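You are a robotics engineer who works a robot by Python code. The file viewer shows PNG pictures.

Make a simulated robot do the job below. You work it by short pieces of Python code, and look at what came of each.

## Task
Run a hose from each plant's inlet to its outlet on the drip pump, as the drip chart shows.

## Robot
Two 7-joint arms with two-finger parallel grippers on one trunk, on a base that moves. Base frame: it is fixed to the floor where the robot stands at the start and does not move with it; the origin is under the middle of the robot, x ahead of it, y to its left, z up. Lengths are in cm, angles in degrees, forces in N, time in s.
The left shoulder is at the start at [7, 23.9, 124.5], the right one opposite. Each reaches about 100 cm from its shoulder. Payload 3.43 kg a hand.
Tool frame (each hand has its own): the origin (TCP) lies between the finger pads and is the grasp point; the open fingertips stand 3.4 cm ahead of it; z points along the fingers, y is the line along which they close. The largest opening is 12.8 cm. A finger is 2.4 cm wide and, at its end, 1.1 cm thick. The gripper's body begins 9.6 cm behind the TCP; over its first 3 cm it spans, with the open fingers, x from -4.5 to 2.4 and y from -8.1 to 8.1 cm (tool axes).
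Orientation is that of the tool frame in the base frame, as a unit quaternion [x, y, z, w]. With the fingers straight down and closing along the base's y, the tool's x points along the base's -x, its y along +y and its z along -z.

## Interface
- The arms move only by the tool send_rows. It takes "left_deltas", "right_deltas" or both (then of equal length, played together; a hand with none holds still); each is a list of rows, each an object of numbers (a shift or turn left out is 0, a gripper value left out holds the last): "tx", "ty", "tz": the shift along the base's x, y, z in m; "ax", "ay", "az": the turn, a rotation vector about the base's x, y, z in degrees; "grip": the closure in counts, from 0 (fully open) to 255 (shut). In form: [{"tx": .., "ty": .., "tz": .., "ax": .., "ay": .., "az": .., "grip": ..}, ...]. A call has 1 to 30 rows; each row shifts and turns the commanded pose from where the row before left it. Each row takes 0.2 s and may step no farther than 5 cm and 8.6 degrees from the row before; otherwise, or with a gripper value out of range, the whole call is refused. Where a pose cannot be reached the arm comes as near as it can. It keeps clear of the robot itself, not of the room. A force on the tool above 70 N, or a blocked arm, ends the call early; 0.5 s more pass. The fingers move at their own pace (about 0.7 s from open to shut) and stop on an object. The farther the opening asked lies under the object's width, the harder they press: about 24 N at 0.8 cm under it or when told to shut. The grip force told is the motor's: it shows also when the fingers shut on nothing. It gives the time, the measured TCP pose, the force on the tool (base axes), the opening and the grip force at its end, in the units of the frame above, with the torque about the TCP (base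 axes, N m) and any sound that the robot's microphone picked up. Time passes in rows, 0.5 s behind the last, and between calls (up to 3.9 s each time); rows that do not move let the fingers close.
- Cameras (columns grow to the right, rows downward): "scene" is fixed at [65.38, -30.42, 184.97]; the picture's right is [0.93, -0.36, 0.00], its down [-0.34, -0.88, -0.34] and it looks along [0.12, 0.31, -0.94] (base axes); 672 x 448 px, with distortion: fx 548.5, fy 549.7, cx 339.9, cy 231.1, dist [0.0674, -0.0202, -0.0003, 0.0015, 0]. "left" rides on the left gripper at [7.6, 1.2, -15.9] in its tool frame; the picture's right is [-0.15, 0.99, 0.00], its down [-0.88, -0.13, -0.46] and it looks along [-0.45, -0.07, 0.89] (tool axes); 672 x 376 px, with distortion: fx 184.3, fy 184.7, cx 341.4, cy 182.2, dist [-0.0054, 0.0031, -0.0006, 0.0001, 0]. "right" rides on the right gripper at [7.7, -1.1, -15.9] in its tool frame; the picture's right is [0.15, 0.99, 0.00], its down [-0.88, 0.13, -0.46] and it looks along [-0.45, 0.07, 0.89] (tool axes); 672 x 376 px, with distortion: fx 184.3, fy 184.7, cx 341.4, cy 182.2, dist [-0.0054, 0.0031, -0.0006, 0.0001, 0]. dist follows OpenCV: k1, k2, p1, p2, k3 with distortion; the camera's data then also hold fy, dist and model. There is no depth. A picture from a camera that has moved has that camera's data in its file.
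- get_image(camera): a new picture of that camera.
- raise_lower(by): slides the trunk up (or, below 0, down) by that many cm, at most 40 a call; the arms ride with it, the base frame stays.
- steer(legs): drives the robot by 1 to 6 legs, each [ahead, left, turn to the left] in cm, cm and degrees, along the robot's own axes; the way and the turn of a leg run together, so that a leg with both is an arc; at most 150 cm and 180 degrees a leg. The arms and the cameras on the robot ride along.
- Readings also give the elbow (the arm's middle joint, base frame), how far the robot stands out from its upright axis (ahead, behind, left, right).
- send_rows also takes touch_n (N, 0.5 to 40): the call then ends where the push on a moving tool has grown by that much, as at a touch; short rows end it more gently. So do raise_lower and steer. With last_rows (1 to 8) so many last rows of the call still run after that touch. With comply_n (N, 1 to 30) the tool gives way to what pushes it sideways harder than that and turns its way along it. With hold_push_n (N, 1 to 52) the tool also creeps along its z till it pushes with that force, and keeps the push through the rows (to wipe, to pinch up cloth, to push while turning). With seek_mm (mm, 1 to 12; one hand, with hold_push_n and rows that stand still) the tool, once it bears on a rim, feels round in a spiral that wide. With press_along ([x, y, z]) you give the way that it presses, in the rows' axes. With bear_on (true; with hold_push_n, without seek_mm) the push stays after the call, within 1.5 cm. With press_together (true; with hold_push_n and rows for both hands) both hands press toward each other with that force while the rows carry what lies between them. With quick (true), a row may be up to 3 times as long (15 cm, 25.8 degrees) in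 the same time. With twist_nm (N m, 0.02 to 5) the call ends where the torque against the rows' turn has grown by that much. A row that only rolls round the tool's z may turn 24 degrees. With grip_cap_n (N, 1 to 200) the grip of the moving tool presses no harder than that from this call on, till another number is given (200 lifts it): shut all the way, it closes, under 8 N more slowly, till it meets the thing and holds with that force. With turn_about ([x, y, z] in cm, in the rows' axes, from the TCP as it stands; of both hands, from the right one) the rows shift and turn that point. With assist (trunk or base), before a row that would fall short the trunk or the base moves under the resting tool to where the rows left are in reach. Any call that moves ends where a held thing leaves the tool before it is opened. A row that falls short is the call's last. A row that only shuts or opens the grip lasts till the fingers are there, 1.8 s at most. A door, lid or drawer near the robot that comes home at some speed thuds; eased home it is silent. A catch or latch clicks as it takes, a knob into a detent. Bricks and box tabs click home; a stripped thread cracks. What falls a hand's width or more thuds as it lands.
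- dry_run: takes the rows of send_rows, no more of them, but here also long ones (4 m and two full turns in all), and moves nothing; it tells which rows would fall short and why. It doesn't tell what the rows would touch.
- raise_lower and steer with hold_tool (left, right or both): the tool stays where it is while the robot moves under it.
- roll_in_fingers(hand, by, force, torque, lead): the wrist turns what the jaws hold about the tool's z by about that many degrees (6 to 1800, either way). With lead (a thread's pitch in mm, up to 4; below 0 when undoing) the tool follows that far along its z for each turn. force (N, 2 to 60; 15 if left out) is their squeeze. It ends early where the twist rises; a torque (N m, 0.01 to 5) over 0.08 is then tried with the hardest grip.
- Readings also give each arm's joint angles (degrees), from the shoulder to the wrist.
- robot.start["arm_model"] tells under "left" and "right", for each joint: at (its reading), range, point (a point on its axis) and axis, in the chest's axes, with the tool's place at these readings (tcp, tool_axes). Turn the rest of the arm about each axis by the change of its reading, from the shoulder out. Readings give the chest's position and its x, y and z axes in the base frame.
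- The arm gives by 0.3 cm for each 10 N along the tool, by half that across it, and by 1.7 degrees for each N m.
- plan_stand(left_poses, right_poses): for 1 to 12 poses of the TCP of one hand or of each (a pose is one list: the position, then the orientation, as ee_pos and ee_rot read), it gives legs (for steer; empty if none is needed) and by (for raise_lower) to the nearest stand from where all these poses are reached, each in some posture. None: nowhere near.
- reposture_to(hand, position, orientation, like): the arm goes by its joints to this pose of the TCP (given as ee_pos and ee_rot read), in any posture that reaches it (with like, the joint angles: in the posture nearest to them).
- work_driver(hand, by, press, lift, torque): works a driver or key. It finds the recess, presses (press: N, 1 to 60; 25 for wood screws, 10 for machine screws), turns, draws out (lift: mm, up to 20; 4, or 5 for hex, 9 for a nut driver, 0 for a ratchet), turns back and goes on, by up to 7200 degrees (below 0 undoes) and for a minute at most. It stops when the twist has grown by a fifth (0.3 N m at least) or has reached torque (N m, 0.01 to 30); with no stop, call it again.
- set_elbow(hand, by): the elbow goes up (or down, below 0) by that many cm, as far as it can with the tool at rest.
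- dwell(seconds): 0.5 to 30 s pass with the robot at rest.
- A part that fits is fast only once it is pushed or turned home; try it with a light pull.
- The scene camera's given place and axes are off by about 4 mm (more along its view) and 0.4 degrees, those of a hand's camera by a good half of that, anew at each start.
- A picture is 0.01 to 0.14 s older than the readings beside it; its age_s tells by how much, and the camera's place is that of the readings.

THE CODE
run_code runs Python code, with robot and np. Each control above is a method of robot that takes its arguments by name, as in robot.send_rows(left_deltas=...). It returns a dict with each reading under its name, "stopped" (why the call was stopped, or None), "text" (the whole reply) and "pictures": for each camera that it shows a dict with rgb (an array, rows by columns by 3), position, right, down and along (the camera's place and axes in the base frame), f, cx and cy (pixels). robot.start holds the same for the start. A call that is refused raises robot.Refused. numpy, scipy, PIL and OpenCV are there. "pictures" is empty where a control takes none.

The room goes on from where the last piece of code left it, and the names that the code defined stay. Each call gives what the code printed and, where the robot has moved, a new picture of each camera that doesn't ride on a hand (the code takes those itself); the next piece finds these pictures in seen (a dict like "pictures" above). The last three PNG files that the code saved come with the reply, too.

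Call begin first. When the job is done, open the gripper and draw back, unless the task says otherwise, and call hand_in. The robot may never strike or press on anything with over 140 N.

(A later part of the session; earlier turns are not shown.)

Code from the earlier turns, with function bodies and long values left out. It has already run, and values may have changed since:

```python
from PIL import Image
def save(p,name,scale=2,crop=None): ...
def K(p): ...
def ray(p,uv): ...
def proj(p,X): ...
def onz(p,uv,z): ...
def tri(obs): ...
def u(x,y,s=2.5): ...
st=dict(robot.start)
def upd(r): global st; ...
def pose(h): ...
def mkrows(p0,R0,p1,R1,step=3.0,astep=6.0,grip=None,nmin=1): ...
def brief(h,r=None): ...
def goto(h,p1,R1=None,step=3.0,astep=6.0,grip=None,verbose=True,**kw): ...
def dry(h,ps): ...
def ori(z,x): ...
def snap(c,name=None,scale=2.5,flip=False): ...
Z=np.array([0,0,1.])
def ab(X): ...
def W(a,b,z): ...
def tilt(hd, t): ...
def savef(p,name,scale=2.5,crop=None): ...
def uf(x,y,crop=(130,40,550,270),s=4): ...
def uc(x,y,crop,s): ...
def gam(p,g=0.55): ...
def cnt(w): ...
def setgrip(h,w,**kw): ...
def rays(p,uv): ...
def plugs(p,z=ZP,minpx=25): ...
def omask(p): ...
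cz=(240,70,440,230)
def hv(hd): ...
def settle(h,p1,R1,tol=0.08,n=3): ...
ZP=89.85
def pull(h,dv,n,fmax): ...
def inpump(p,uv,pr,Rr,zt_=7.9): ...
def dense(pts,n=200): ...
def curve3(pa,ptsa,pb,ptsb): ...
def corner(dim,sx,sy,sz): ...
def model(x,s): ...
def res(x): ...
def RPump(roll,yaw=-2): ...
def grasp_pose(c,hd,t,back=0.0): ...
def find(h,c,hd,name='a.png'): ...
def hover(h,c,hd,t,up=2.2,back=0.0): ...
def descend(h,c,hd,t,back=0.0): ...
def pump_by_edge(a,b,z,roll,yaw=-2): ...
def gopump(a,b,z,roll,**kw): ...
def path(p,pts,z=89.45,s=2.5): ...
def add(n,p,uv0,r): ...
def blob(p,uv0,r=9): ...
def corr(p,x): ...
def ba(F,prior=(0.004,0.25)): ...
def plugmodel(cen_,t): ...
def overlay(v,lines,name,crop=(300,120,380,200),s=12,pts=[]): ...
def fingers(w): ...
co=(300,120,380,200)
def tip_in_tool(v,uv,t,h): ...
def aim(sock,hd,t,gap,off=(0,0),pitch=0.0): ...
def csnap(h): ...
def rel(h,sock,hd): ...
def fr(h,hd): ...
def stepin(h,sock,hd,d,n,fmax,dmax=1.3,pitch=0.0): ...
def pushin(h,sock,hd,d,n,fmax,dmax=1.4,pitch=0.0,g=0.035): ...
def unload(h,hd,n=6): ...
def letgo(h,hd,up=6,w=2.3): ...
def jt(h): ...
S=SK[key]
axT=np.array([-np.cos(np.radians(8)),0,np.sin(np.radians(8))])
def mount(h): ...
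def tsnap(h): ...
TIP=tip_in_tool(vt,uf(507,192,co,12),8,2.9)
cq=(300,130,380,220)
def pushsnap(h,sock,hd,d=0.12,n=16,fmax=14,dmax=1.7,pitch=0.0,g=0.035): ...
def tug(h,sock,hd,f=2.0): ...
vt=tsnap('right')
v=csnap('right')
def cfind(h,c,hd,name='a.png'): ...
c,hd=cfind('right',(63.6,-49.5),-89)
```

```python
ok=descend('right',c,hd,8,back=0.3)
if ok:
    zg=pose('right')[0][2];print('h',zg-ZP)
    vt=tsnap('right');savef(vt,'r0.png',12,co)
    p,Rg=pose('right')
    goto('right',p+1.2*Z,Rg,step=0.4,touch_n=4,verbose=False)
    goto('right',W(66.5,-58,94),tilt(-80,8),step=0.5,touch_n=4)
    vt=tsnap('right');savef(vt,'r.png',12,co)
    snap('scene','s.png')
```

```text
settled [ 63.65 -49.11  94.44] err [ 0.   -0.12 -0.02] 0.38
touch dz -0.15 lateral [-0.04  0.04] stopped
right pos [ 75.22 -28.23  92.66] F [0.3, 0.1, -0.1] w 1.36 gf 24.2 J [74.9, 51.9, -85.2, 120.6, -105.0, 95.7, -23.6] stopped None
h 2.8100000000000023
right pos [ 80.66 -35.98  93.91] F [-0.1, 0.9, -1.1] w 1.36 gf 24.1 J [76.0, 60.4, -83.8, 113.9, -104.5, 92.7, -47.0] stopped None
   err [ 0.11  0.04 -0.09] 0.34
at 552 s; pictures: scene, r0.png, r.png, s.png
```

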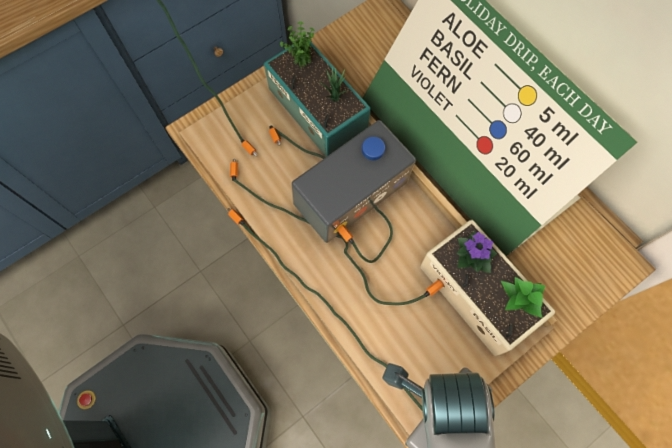

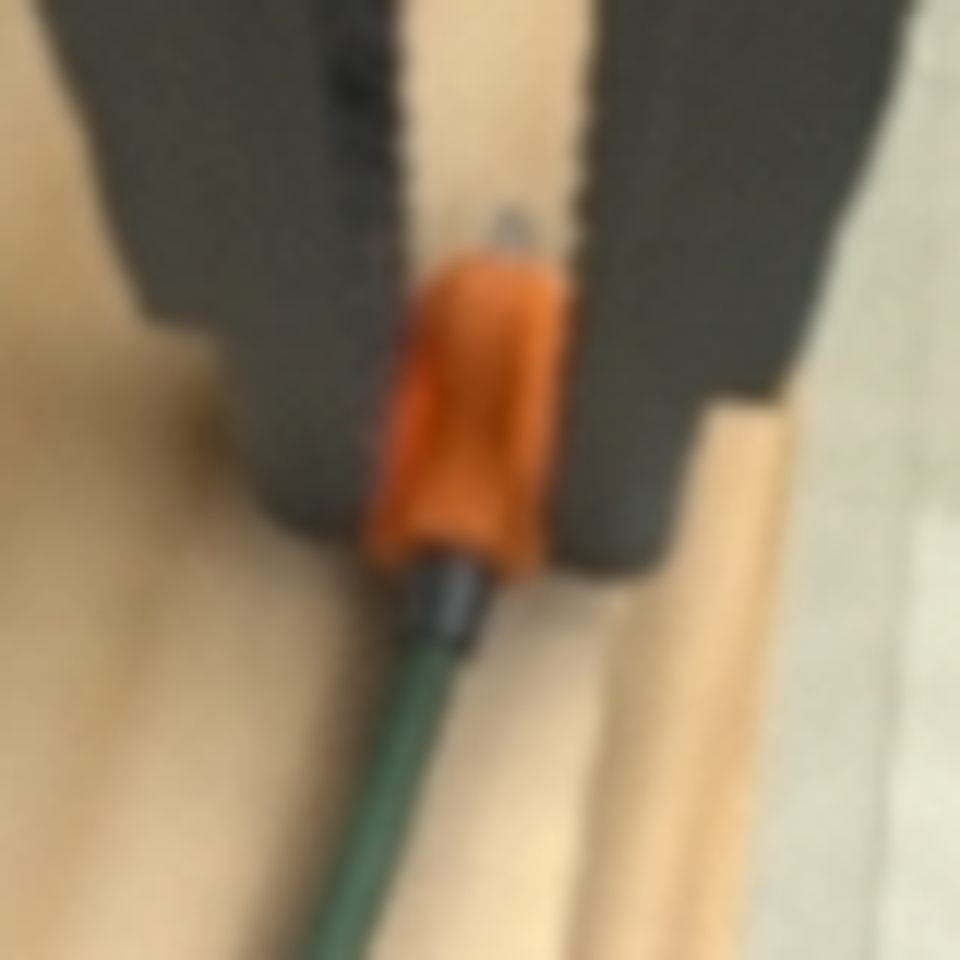

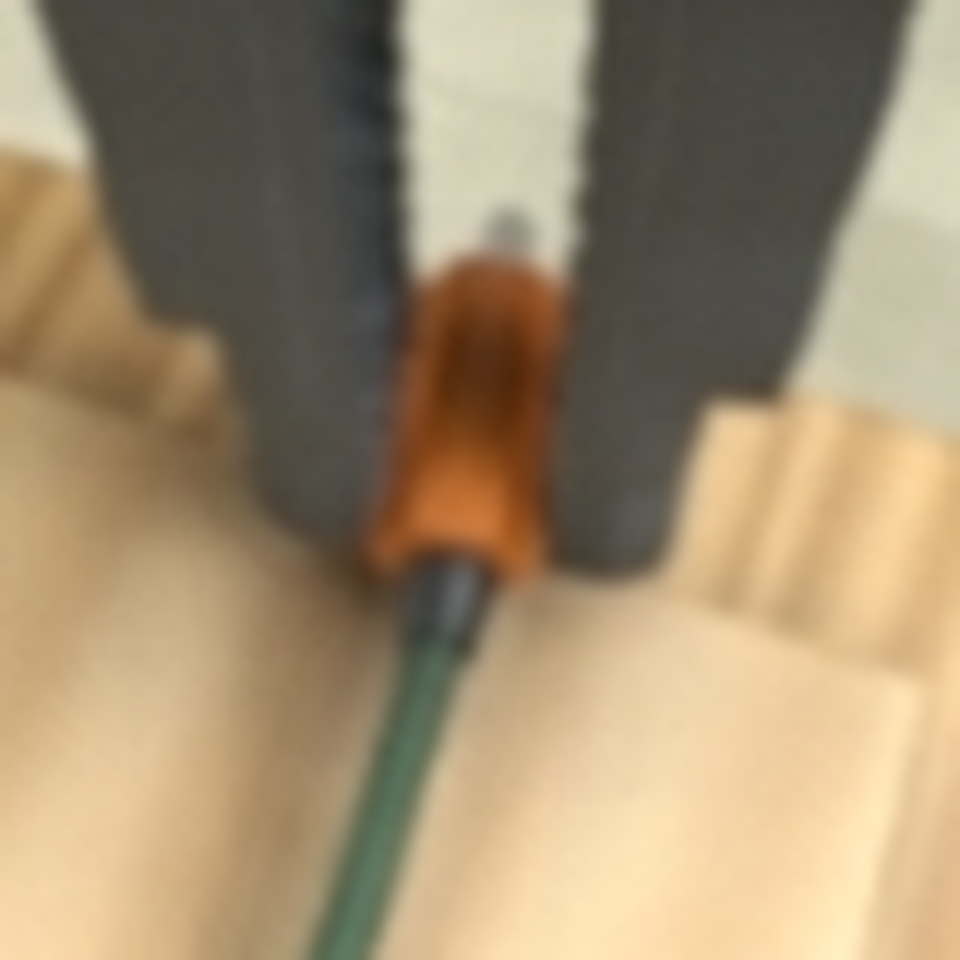

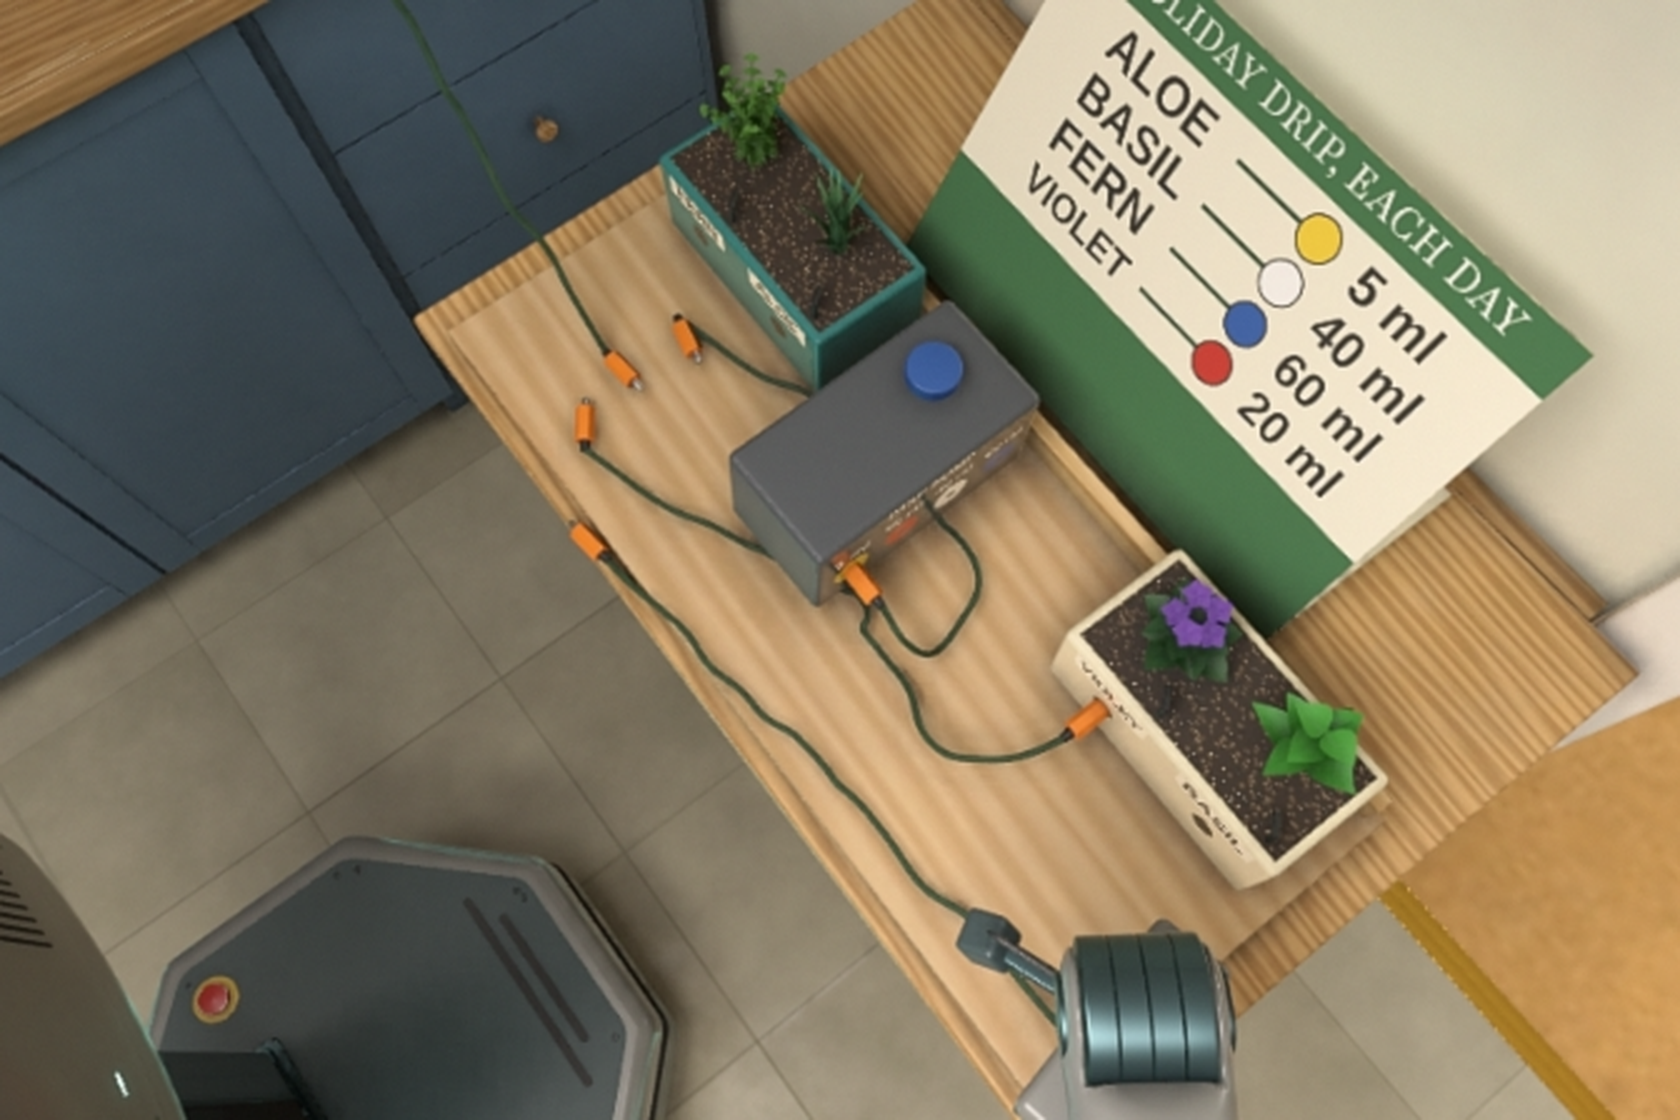

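```python
TIP=tip_in_tool(vt,uf(511,208,co,12),8,2.85);print(TIP)
goto('right',W(75,-59,94.5),tilt(-55,8),step=0.6,astep=4,touch_n=4)
goto('right',W(76,-65,94.5),tilt(-55,8),step=0.6,astep=4,touch_n=4)
s=snap('scene','s.png');plugs(s)
```

```text
[-2.24  0.04  3.19]
right pos [ 88.82 -34.66  94.61] F [0.4, 0.8, 0.0] w 1.36 gf 23.9 J [79.0, 55.6, -85.0, 100.2, -104.7, 87.7, -80.4] stopped None
   err [-0.15 -0.17  0.11] 0.55
right pos [ 91.89 -39.81  94.5 ] F [1.0, 0.9, -0.8] w 1.36 gf 23.8 J [78.8, 58.3, -84.4, 93.6, -104.1, 86.2, -89.6] stopped None
   err [0.21 0.13 0.  ] 0.14
plug [76.96  2.24] ang 74.4 L 3.40 W 1.49 n 118 [273.96 134.75]
plug [71.47  3.2 ] ang 90.6 L 3.18 W 1.59 n 123 [248.16 146.77]
plug [66.61  1.  ] ang 57.3 L 3.26 W 1.63 n 136 [233.93 168.9 ]
plug [ 80.05 -20.8 ] ang 4.8 L 2.69 W 0.71 n 51 [360.12 211.73]
plug [ 75.21 -21.88] ang 88.2 L 4.03 W 1.73 n 196 [343.43 231.21]
plug [ 81.33 -40.1 ] ang 180.0 L 3.20 W 1.66 n 169 [434.43 287.25]
at 559 s; pictures: scene, s.png
```

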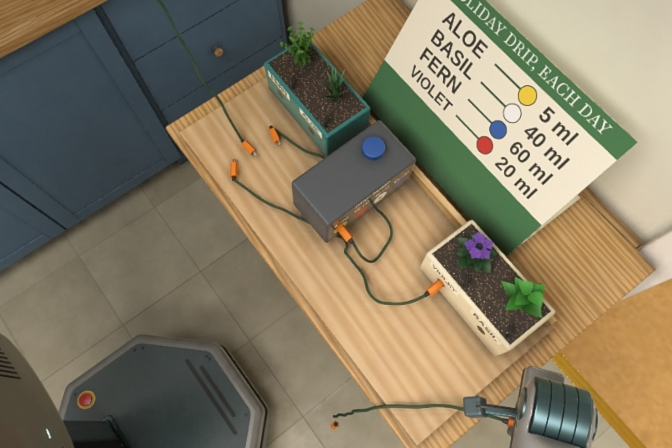

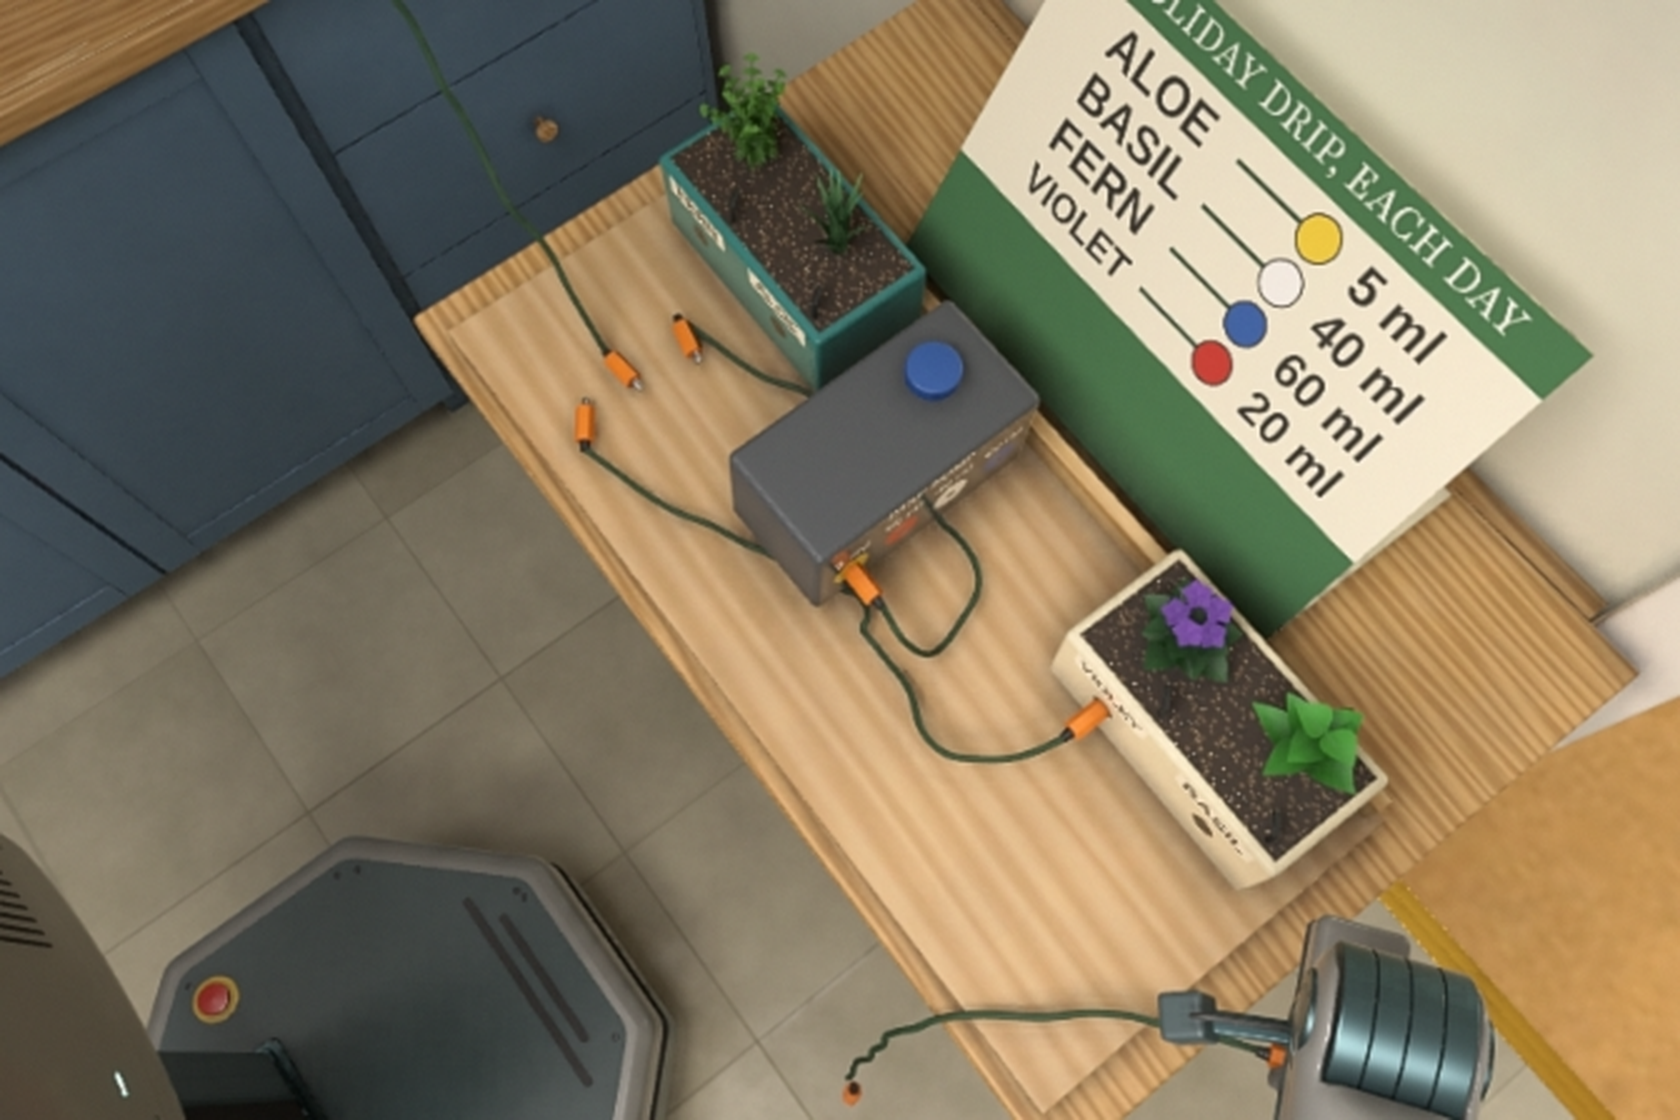

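```python
for t in (8,35,55):
    dry('right',[(W(62,-56,105),tilt(-30,8)),(W(56,-50,115),tilt(0,min(t,30))),(W(56,-40,148),tilt(0,t)),(W(67.5,-20,148),tilt(0,t)),(W(67.5,-22,138),tilt(0,t)),(W(67,-50,106),tilt(0,8))])
print({k:v for k,v in st.items() if 'stand' in k or 'chest' in k or 'elbow' in k})
```

```text
every row is in reach
right hand would fall short: row 4, 5 (row 4: joint 4 at its end (1 is at the shoulder); short by 4.7 cm and 13.0 degrees; another posture of the arm reaches the last pose; with assist the robot looks for a place from which the rows are in reach)
right hand would fall short: row 4, 5, 6, 7 (row 4: joint 4 at its end (1 is at the shoulder); short by 4.7 cm and 13.0 degrees; another posture of the arm reaches the last pose; with assist the robot looks for a place from which the rows are in reach)
{'left_elbow': [25.81, 48.83, 140.37], 'right_elbow': [65.67, -62.56, 120.85], 'stands out': [69.4, 29.9, 66.8, 66.2], 'chest position': [18.55, -15.31, 125.14], 'chest axes': [[0.958, 0.2867, -0.0037], [-0.2867, 0.958, -0.0002], [0.0035, 0.0013, 1.0]]}
at 563 s; pictures: scene
```

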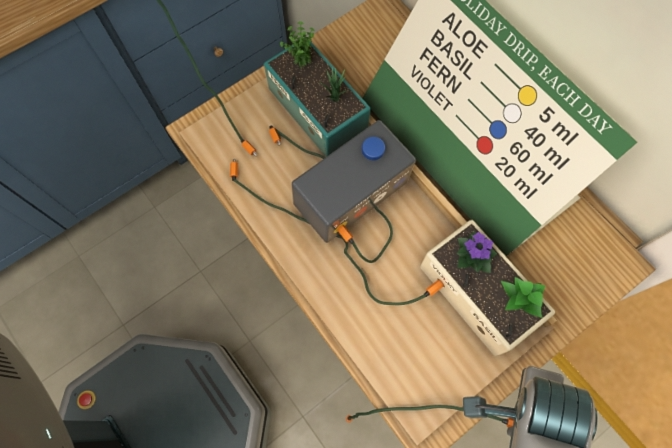

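```python
r=dry('right',[(W(64,-56,103),tilt(-30,8)),(W(58,-45,114),tilt(0,8)),(W(58,-22,122),tilt(0,8)),(W(58,-20,148),tilt(0,8)),(W(68,-20,148),tilt(0,8))])
if 'every row' in r['text']:
    goto('right',W(64,-56,103),tilt(-30,8),step=0.8,astep=4,touch_n=4)
    goto('right',W(58,-45,114),tilt(0,8),step=1.0,astep=4)
    goto('right',W(58,-22,122),tilt(0,8),step=1.2,astep=4)
    goto('right',W(58,-20,135),tilt(0,8),step=1.2,astep=4)
    upd(robot.dwell(seconds=2))
    s=snap('scene','s.png');v=csnap('right');savef(v,'r.png')
```

```text
every row is in reach
right pos [ 77.66 -34.74 102.97] F [-0.8, 0.3, -1.1] w 1.36 gf 24.2 J [85.9, 64.5, -82.3, 124.2, -97.2, 94.5, -91.3] stopped None
   err [ 0.08  0.1  -0.03] 0.55
right pos [ 68.28 -26.1  114.16] F [0.4, 0.4, -0.9] w 1.36 gf 24.4 J [97.1, 54.2, -74.2, 135.1, -79.9, 100.8, -98.6] stopped None
   err [-0.34 -0.02  0.16] 0.13
right pos [ 61.87  -3.97 121.97] F [0.0, 0.6, -0.1] w 1.36 gf 23.9 J [110.2, 19.4, -77.3, 117.9, -72.1, 98.4, -79.0] stopped None
   err [-0.03  0.11 -0.03] 0.54
right pos [ 61.47  -2.17 134.88] F [0.2, 0.3, -1.0] w 1.36 gf 23.3 J [125.6, 15.9, -78.3, 101.7, -59.6, 102.1, -88.6] stopped None
   err [ 0.16 -0.   -0.12] 0.32
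at 587 s; pictures: scene, s.png, r.png
```

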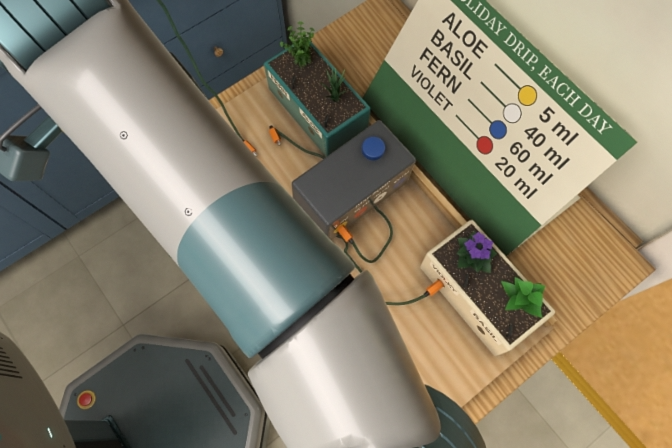

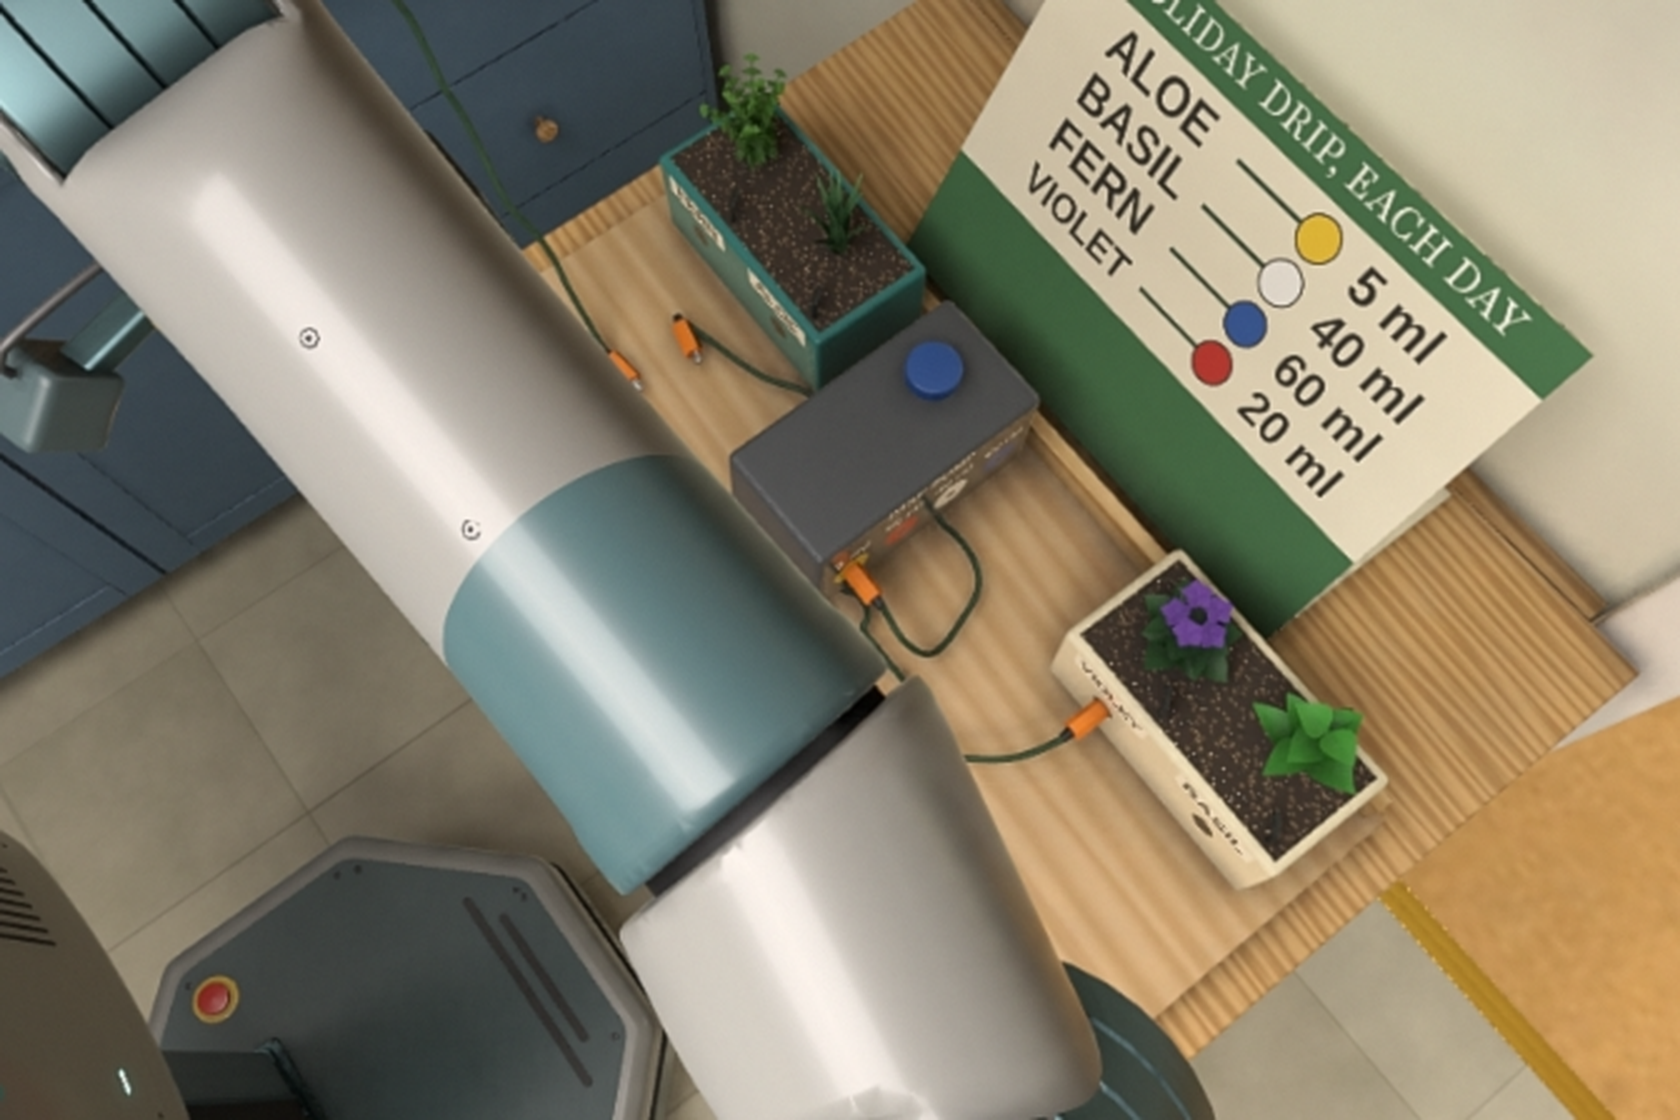

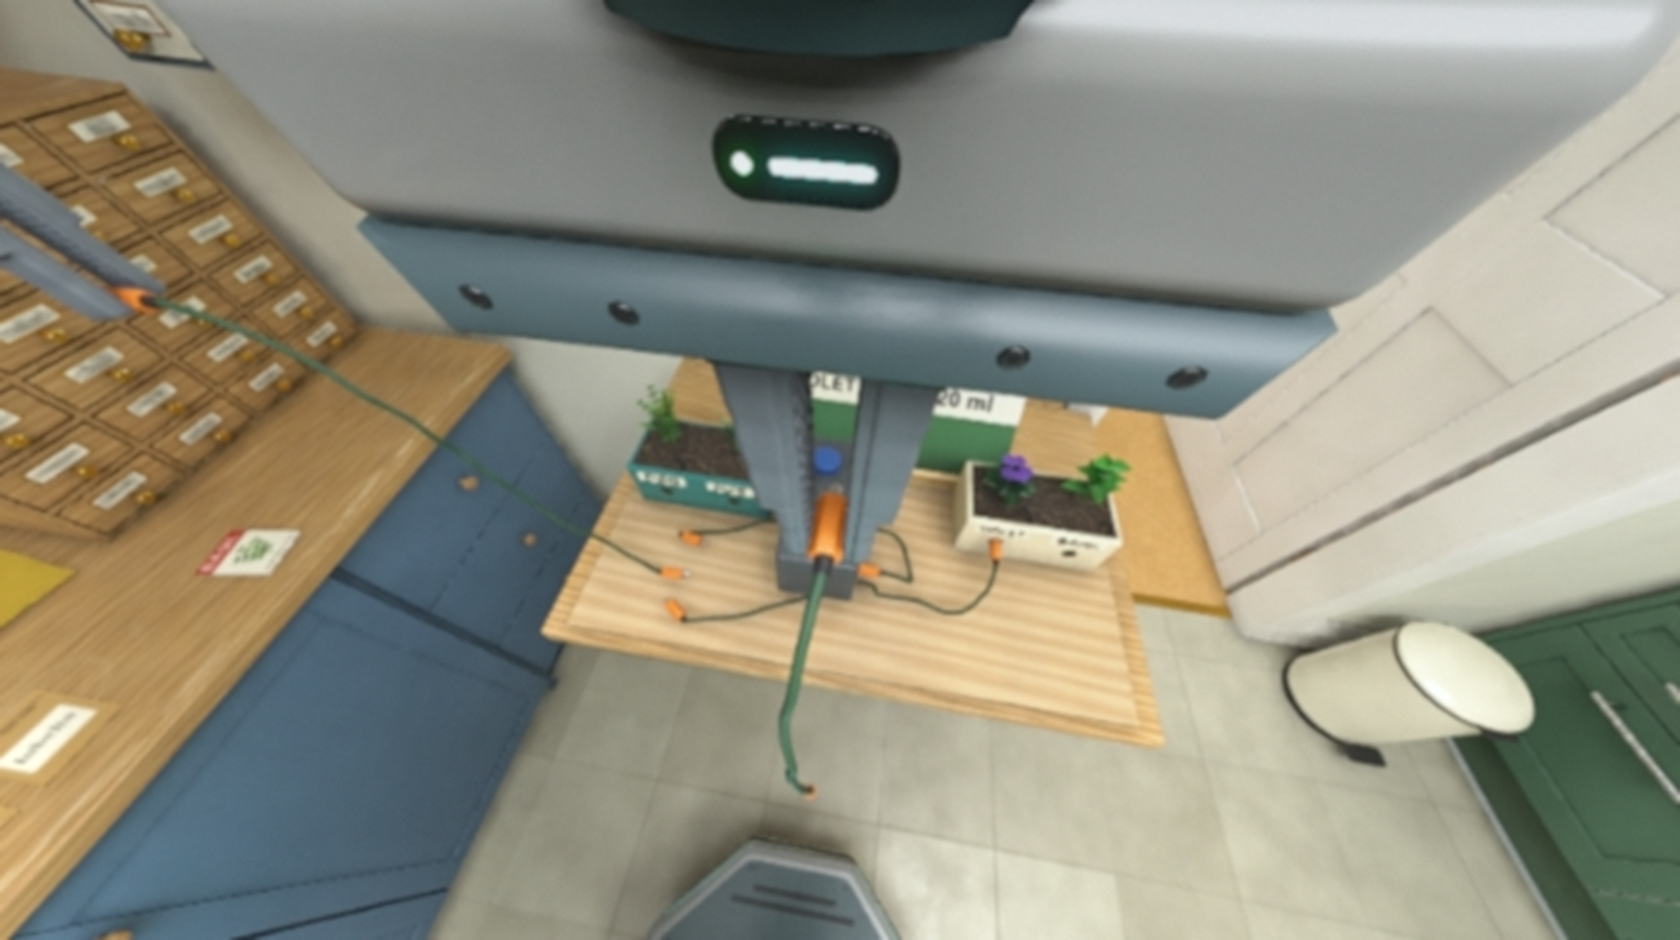

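```python
r=dry('right',[(W(56,-28,140),tilt(-45,8)),(W(56,-30,144),tilt(-90,8)),(W(68,-30,144),tilt(-90,8)),(W(68,-55,100),tilt(-90,8))])
if 'every row' in r['text']:
    goto('right',W(55,-24,140),tilt(-90,8),step=1.0,astep=3)
    upd(robot.dwell(seconds=3))
    v=csnap('right');savef(v,'r.png');l=csnap('left');savef(l,'l.png')
```

```text
every row is in reach
right pos [ 59.53  -6.9  139.85] F [-0.1, -0.5, -0.2] w 1.36 gf 24.1 J [144.2, 16.3, -98.0, 95.3, -40.2, 101.6, -13.6] stopped None
   err [-0.08 -0.03 -0.15] 0.36
at 597 s; pictures: scene, r.png, l.png
```

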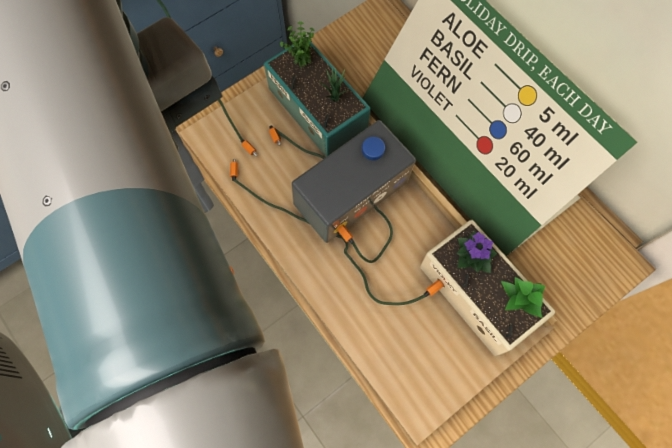

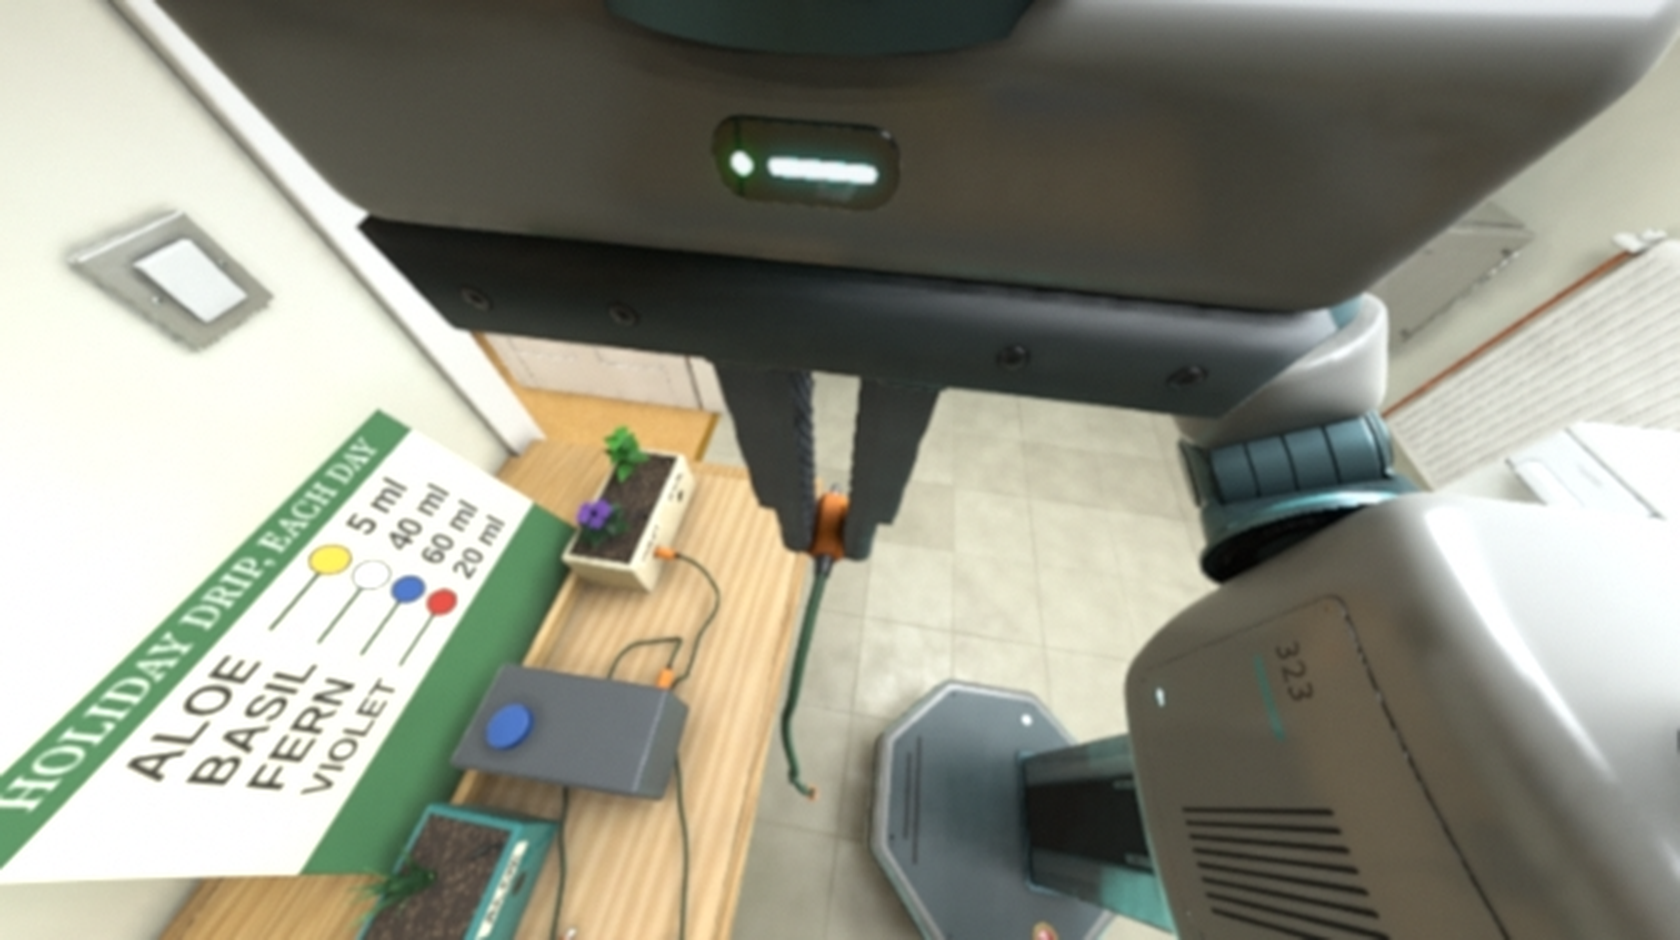

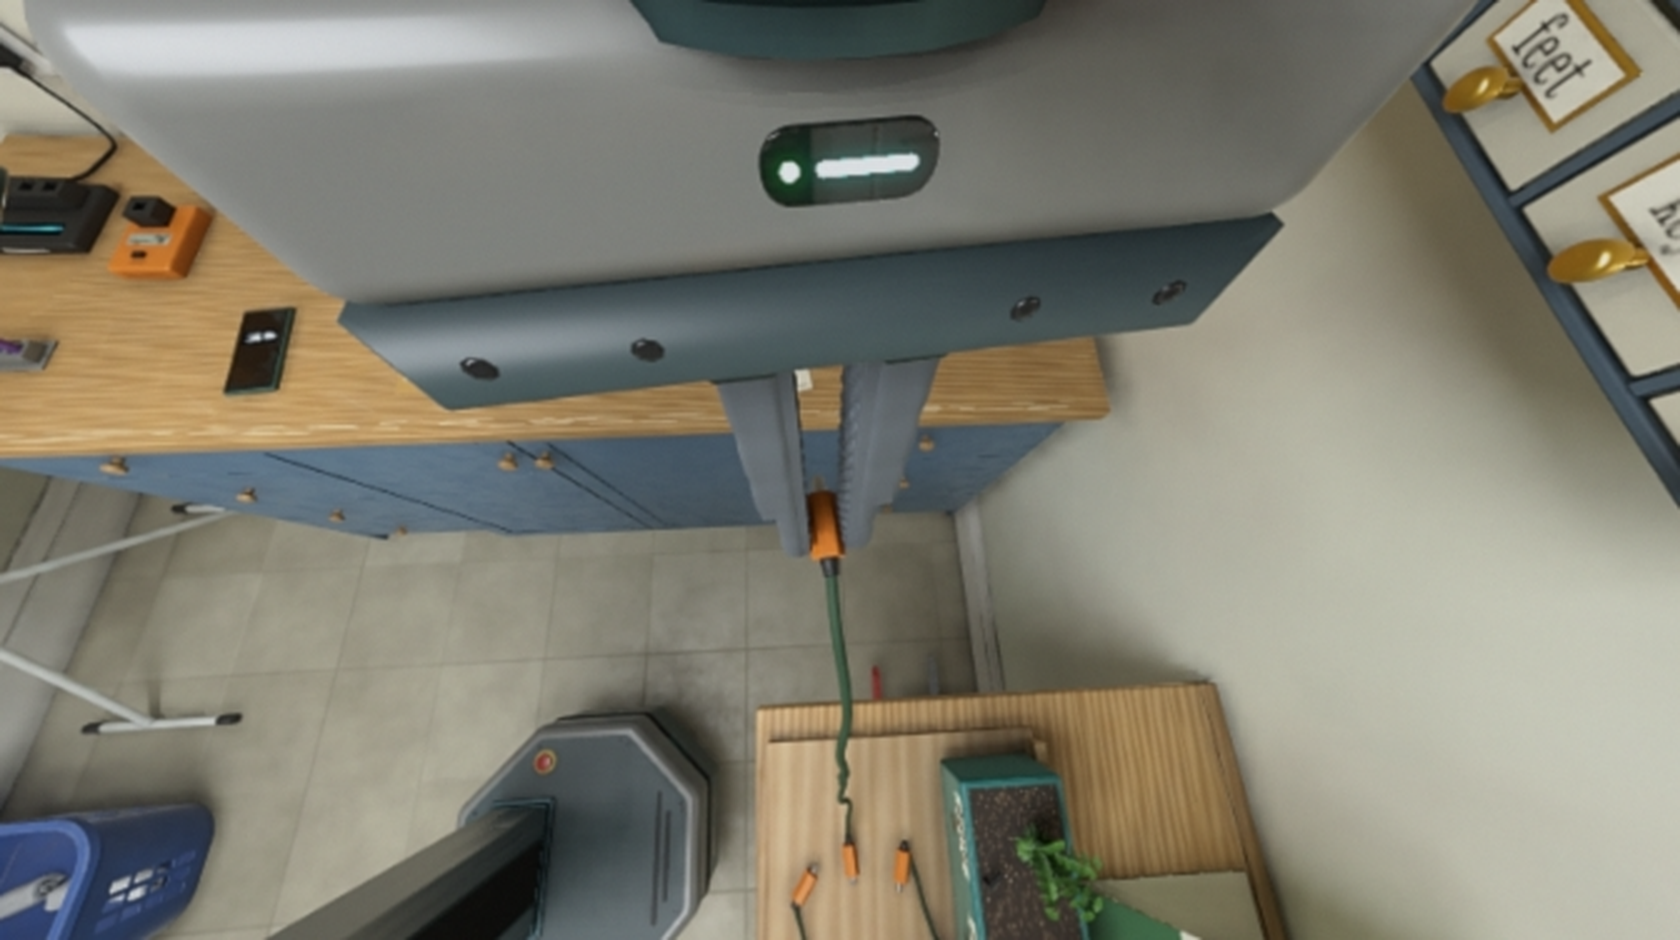

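```python
s=snap('scene');Image.fromarray(s['rgb']).crop((200,240,280,300)).resize((960,720),Image.BICUBIC).save('s.png')
uvr=uf(811,794,(0,0,672,376),2.5)
for z in (84,88,92): print(ab(onz(v,uvr,z)),ab(onz(s,(231,270),z)))
print(ab(np.array(st['right_elbow'])))
```

```text
[ 54.93 -15.89  84.  ] [ 54.9  -13.13  84.  ]
[ 54.88 -15.83  88.  ] [ 54.85 -14.52  88.  ]
[ 54.83 -15.77  92.  ] [ 54.8  -15.91  92.  ]
[ 44.56 -53.04 158.39]
at 597 s; pictures: s.png
```

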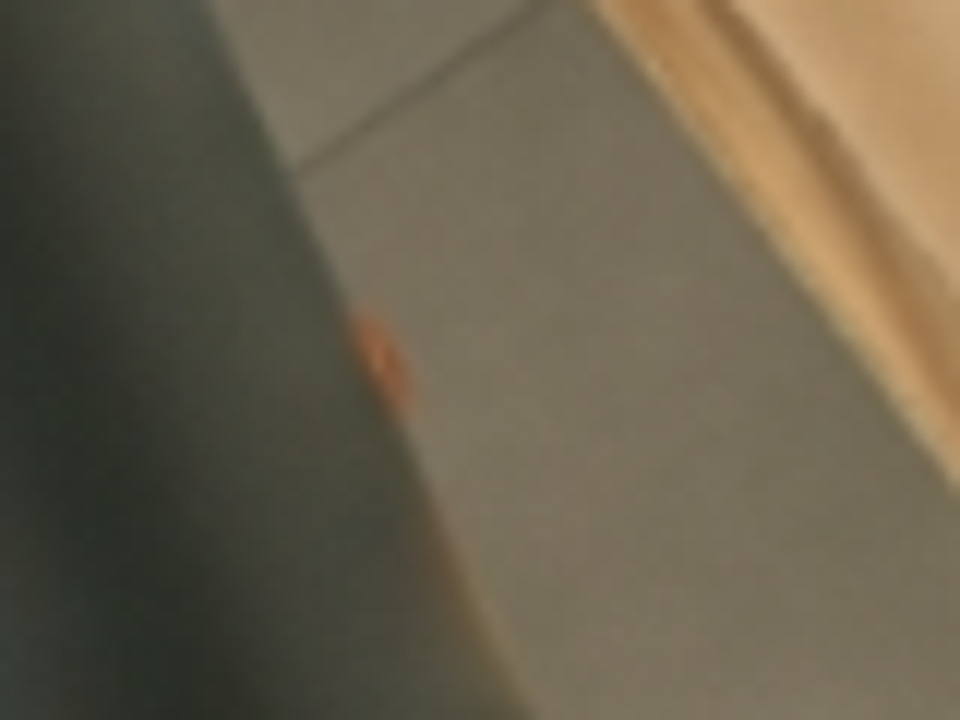

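```python
Rg=tilt(-90,8)
r=dry('right',[(W(55,-20,144),Rg),(W(67.3,-19.5,144),Rg),(W(67.3,-25,135),Rg),(W(67.3,-45,115),Rg),(W(70,-57,100),tilt(-60,8))])
if 'every row' in r['text']:
    goto('right',W(55,-20,144),Rg,step=0.6)
    goto('right',W(67.3,-19.5,144),Rg,step=0.5)
    upd(robot.dwell(seconds=3))
    v=csnap('right');savef(v,'r.png',5,(200,0,480,190));snap('scene','s.png')
```

```text
every row is in reach
right pos [ 58.54  -3.19 143.87] F [0.2, 0.7, -0.5] w 1.36 gf 23.9 J [145.6, 9.9, -96.9, 84.3, -38.2, 106.5, -15.2] stopped None
   err [ 0.1  -0.14 -0.13] 0.36
right pos [ 70.22   1.01 144.19] F [-0.7, 0.2, 0.3] w 1.36 gf 23.7 J [141.3, 1.3, -108.3, 60.1, -42.4, 110.1, -34.9] stopped None
   err [ 0.16 -0.02  0.19] 0.5
at 609 s; pictures: scene, r.png, s.png
```

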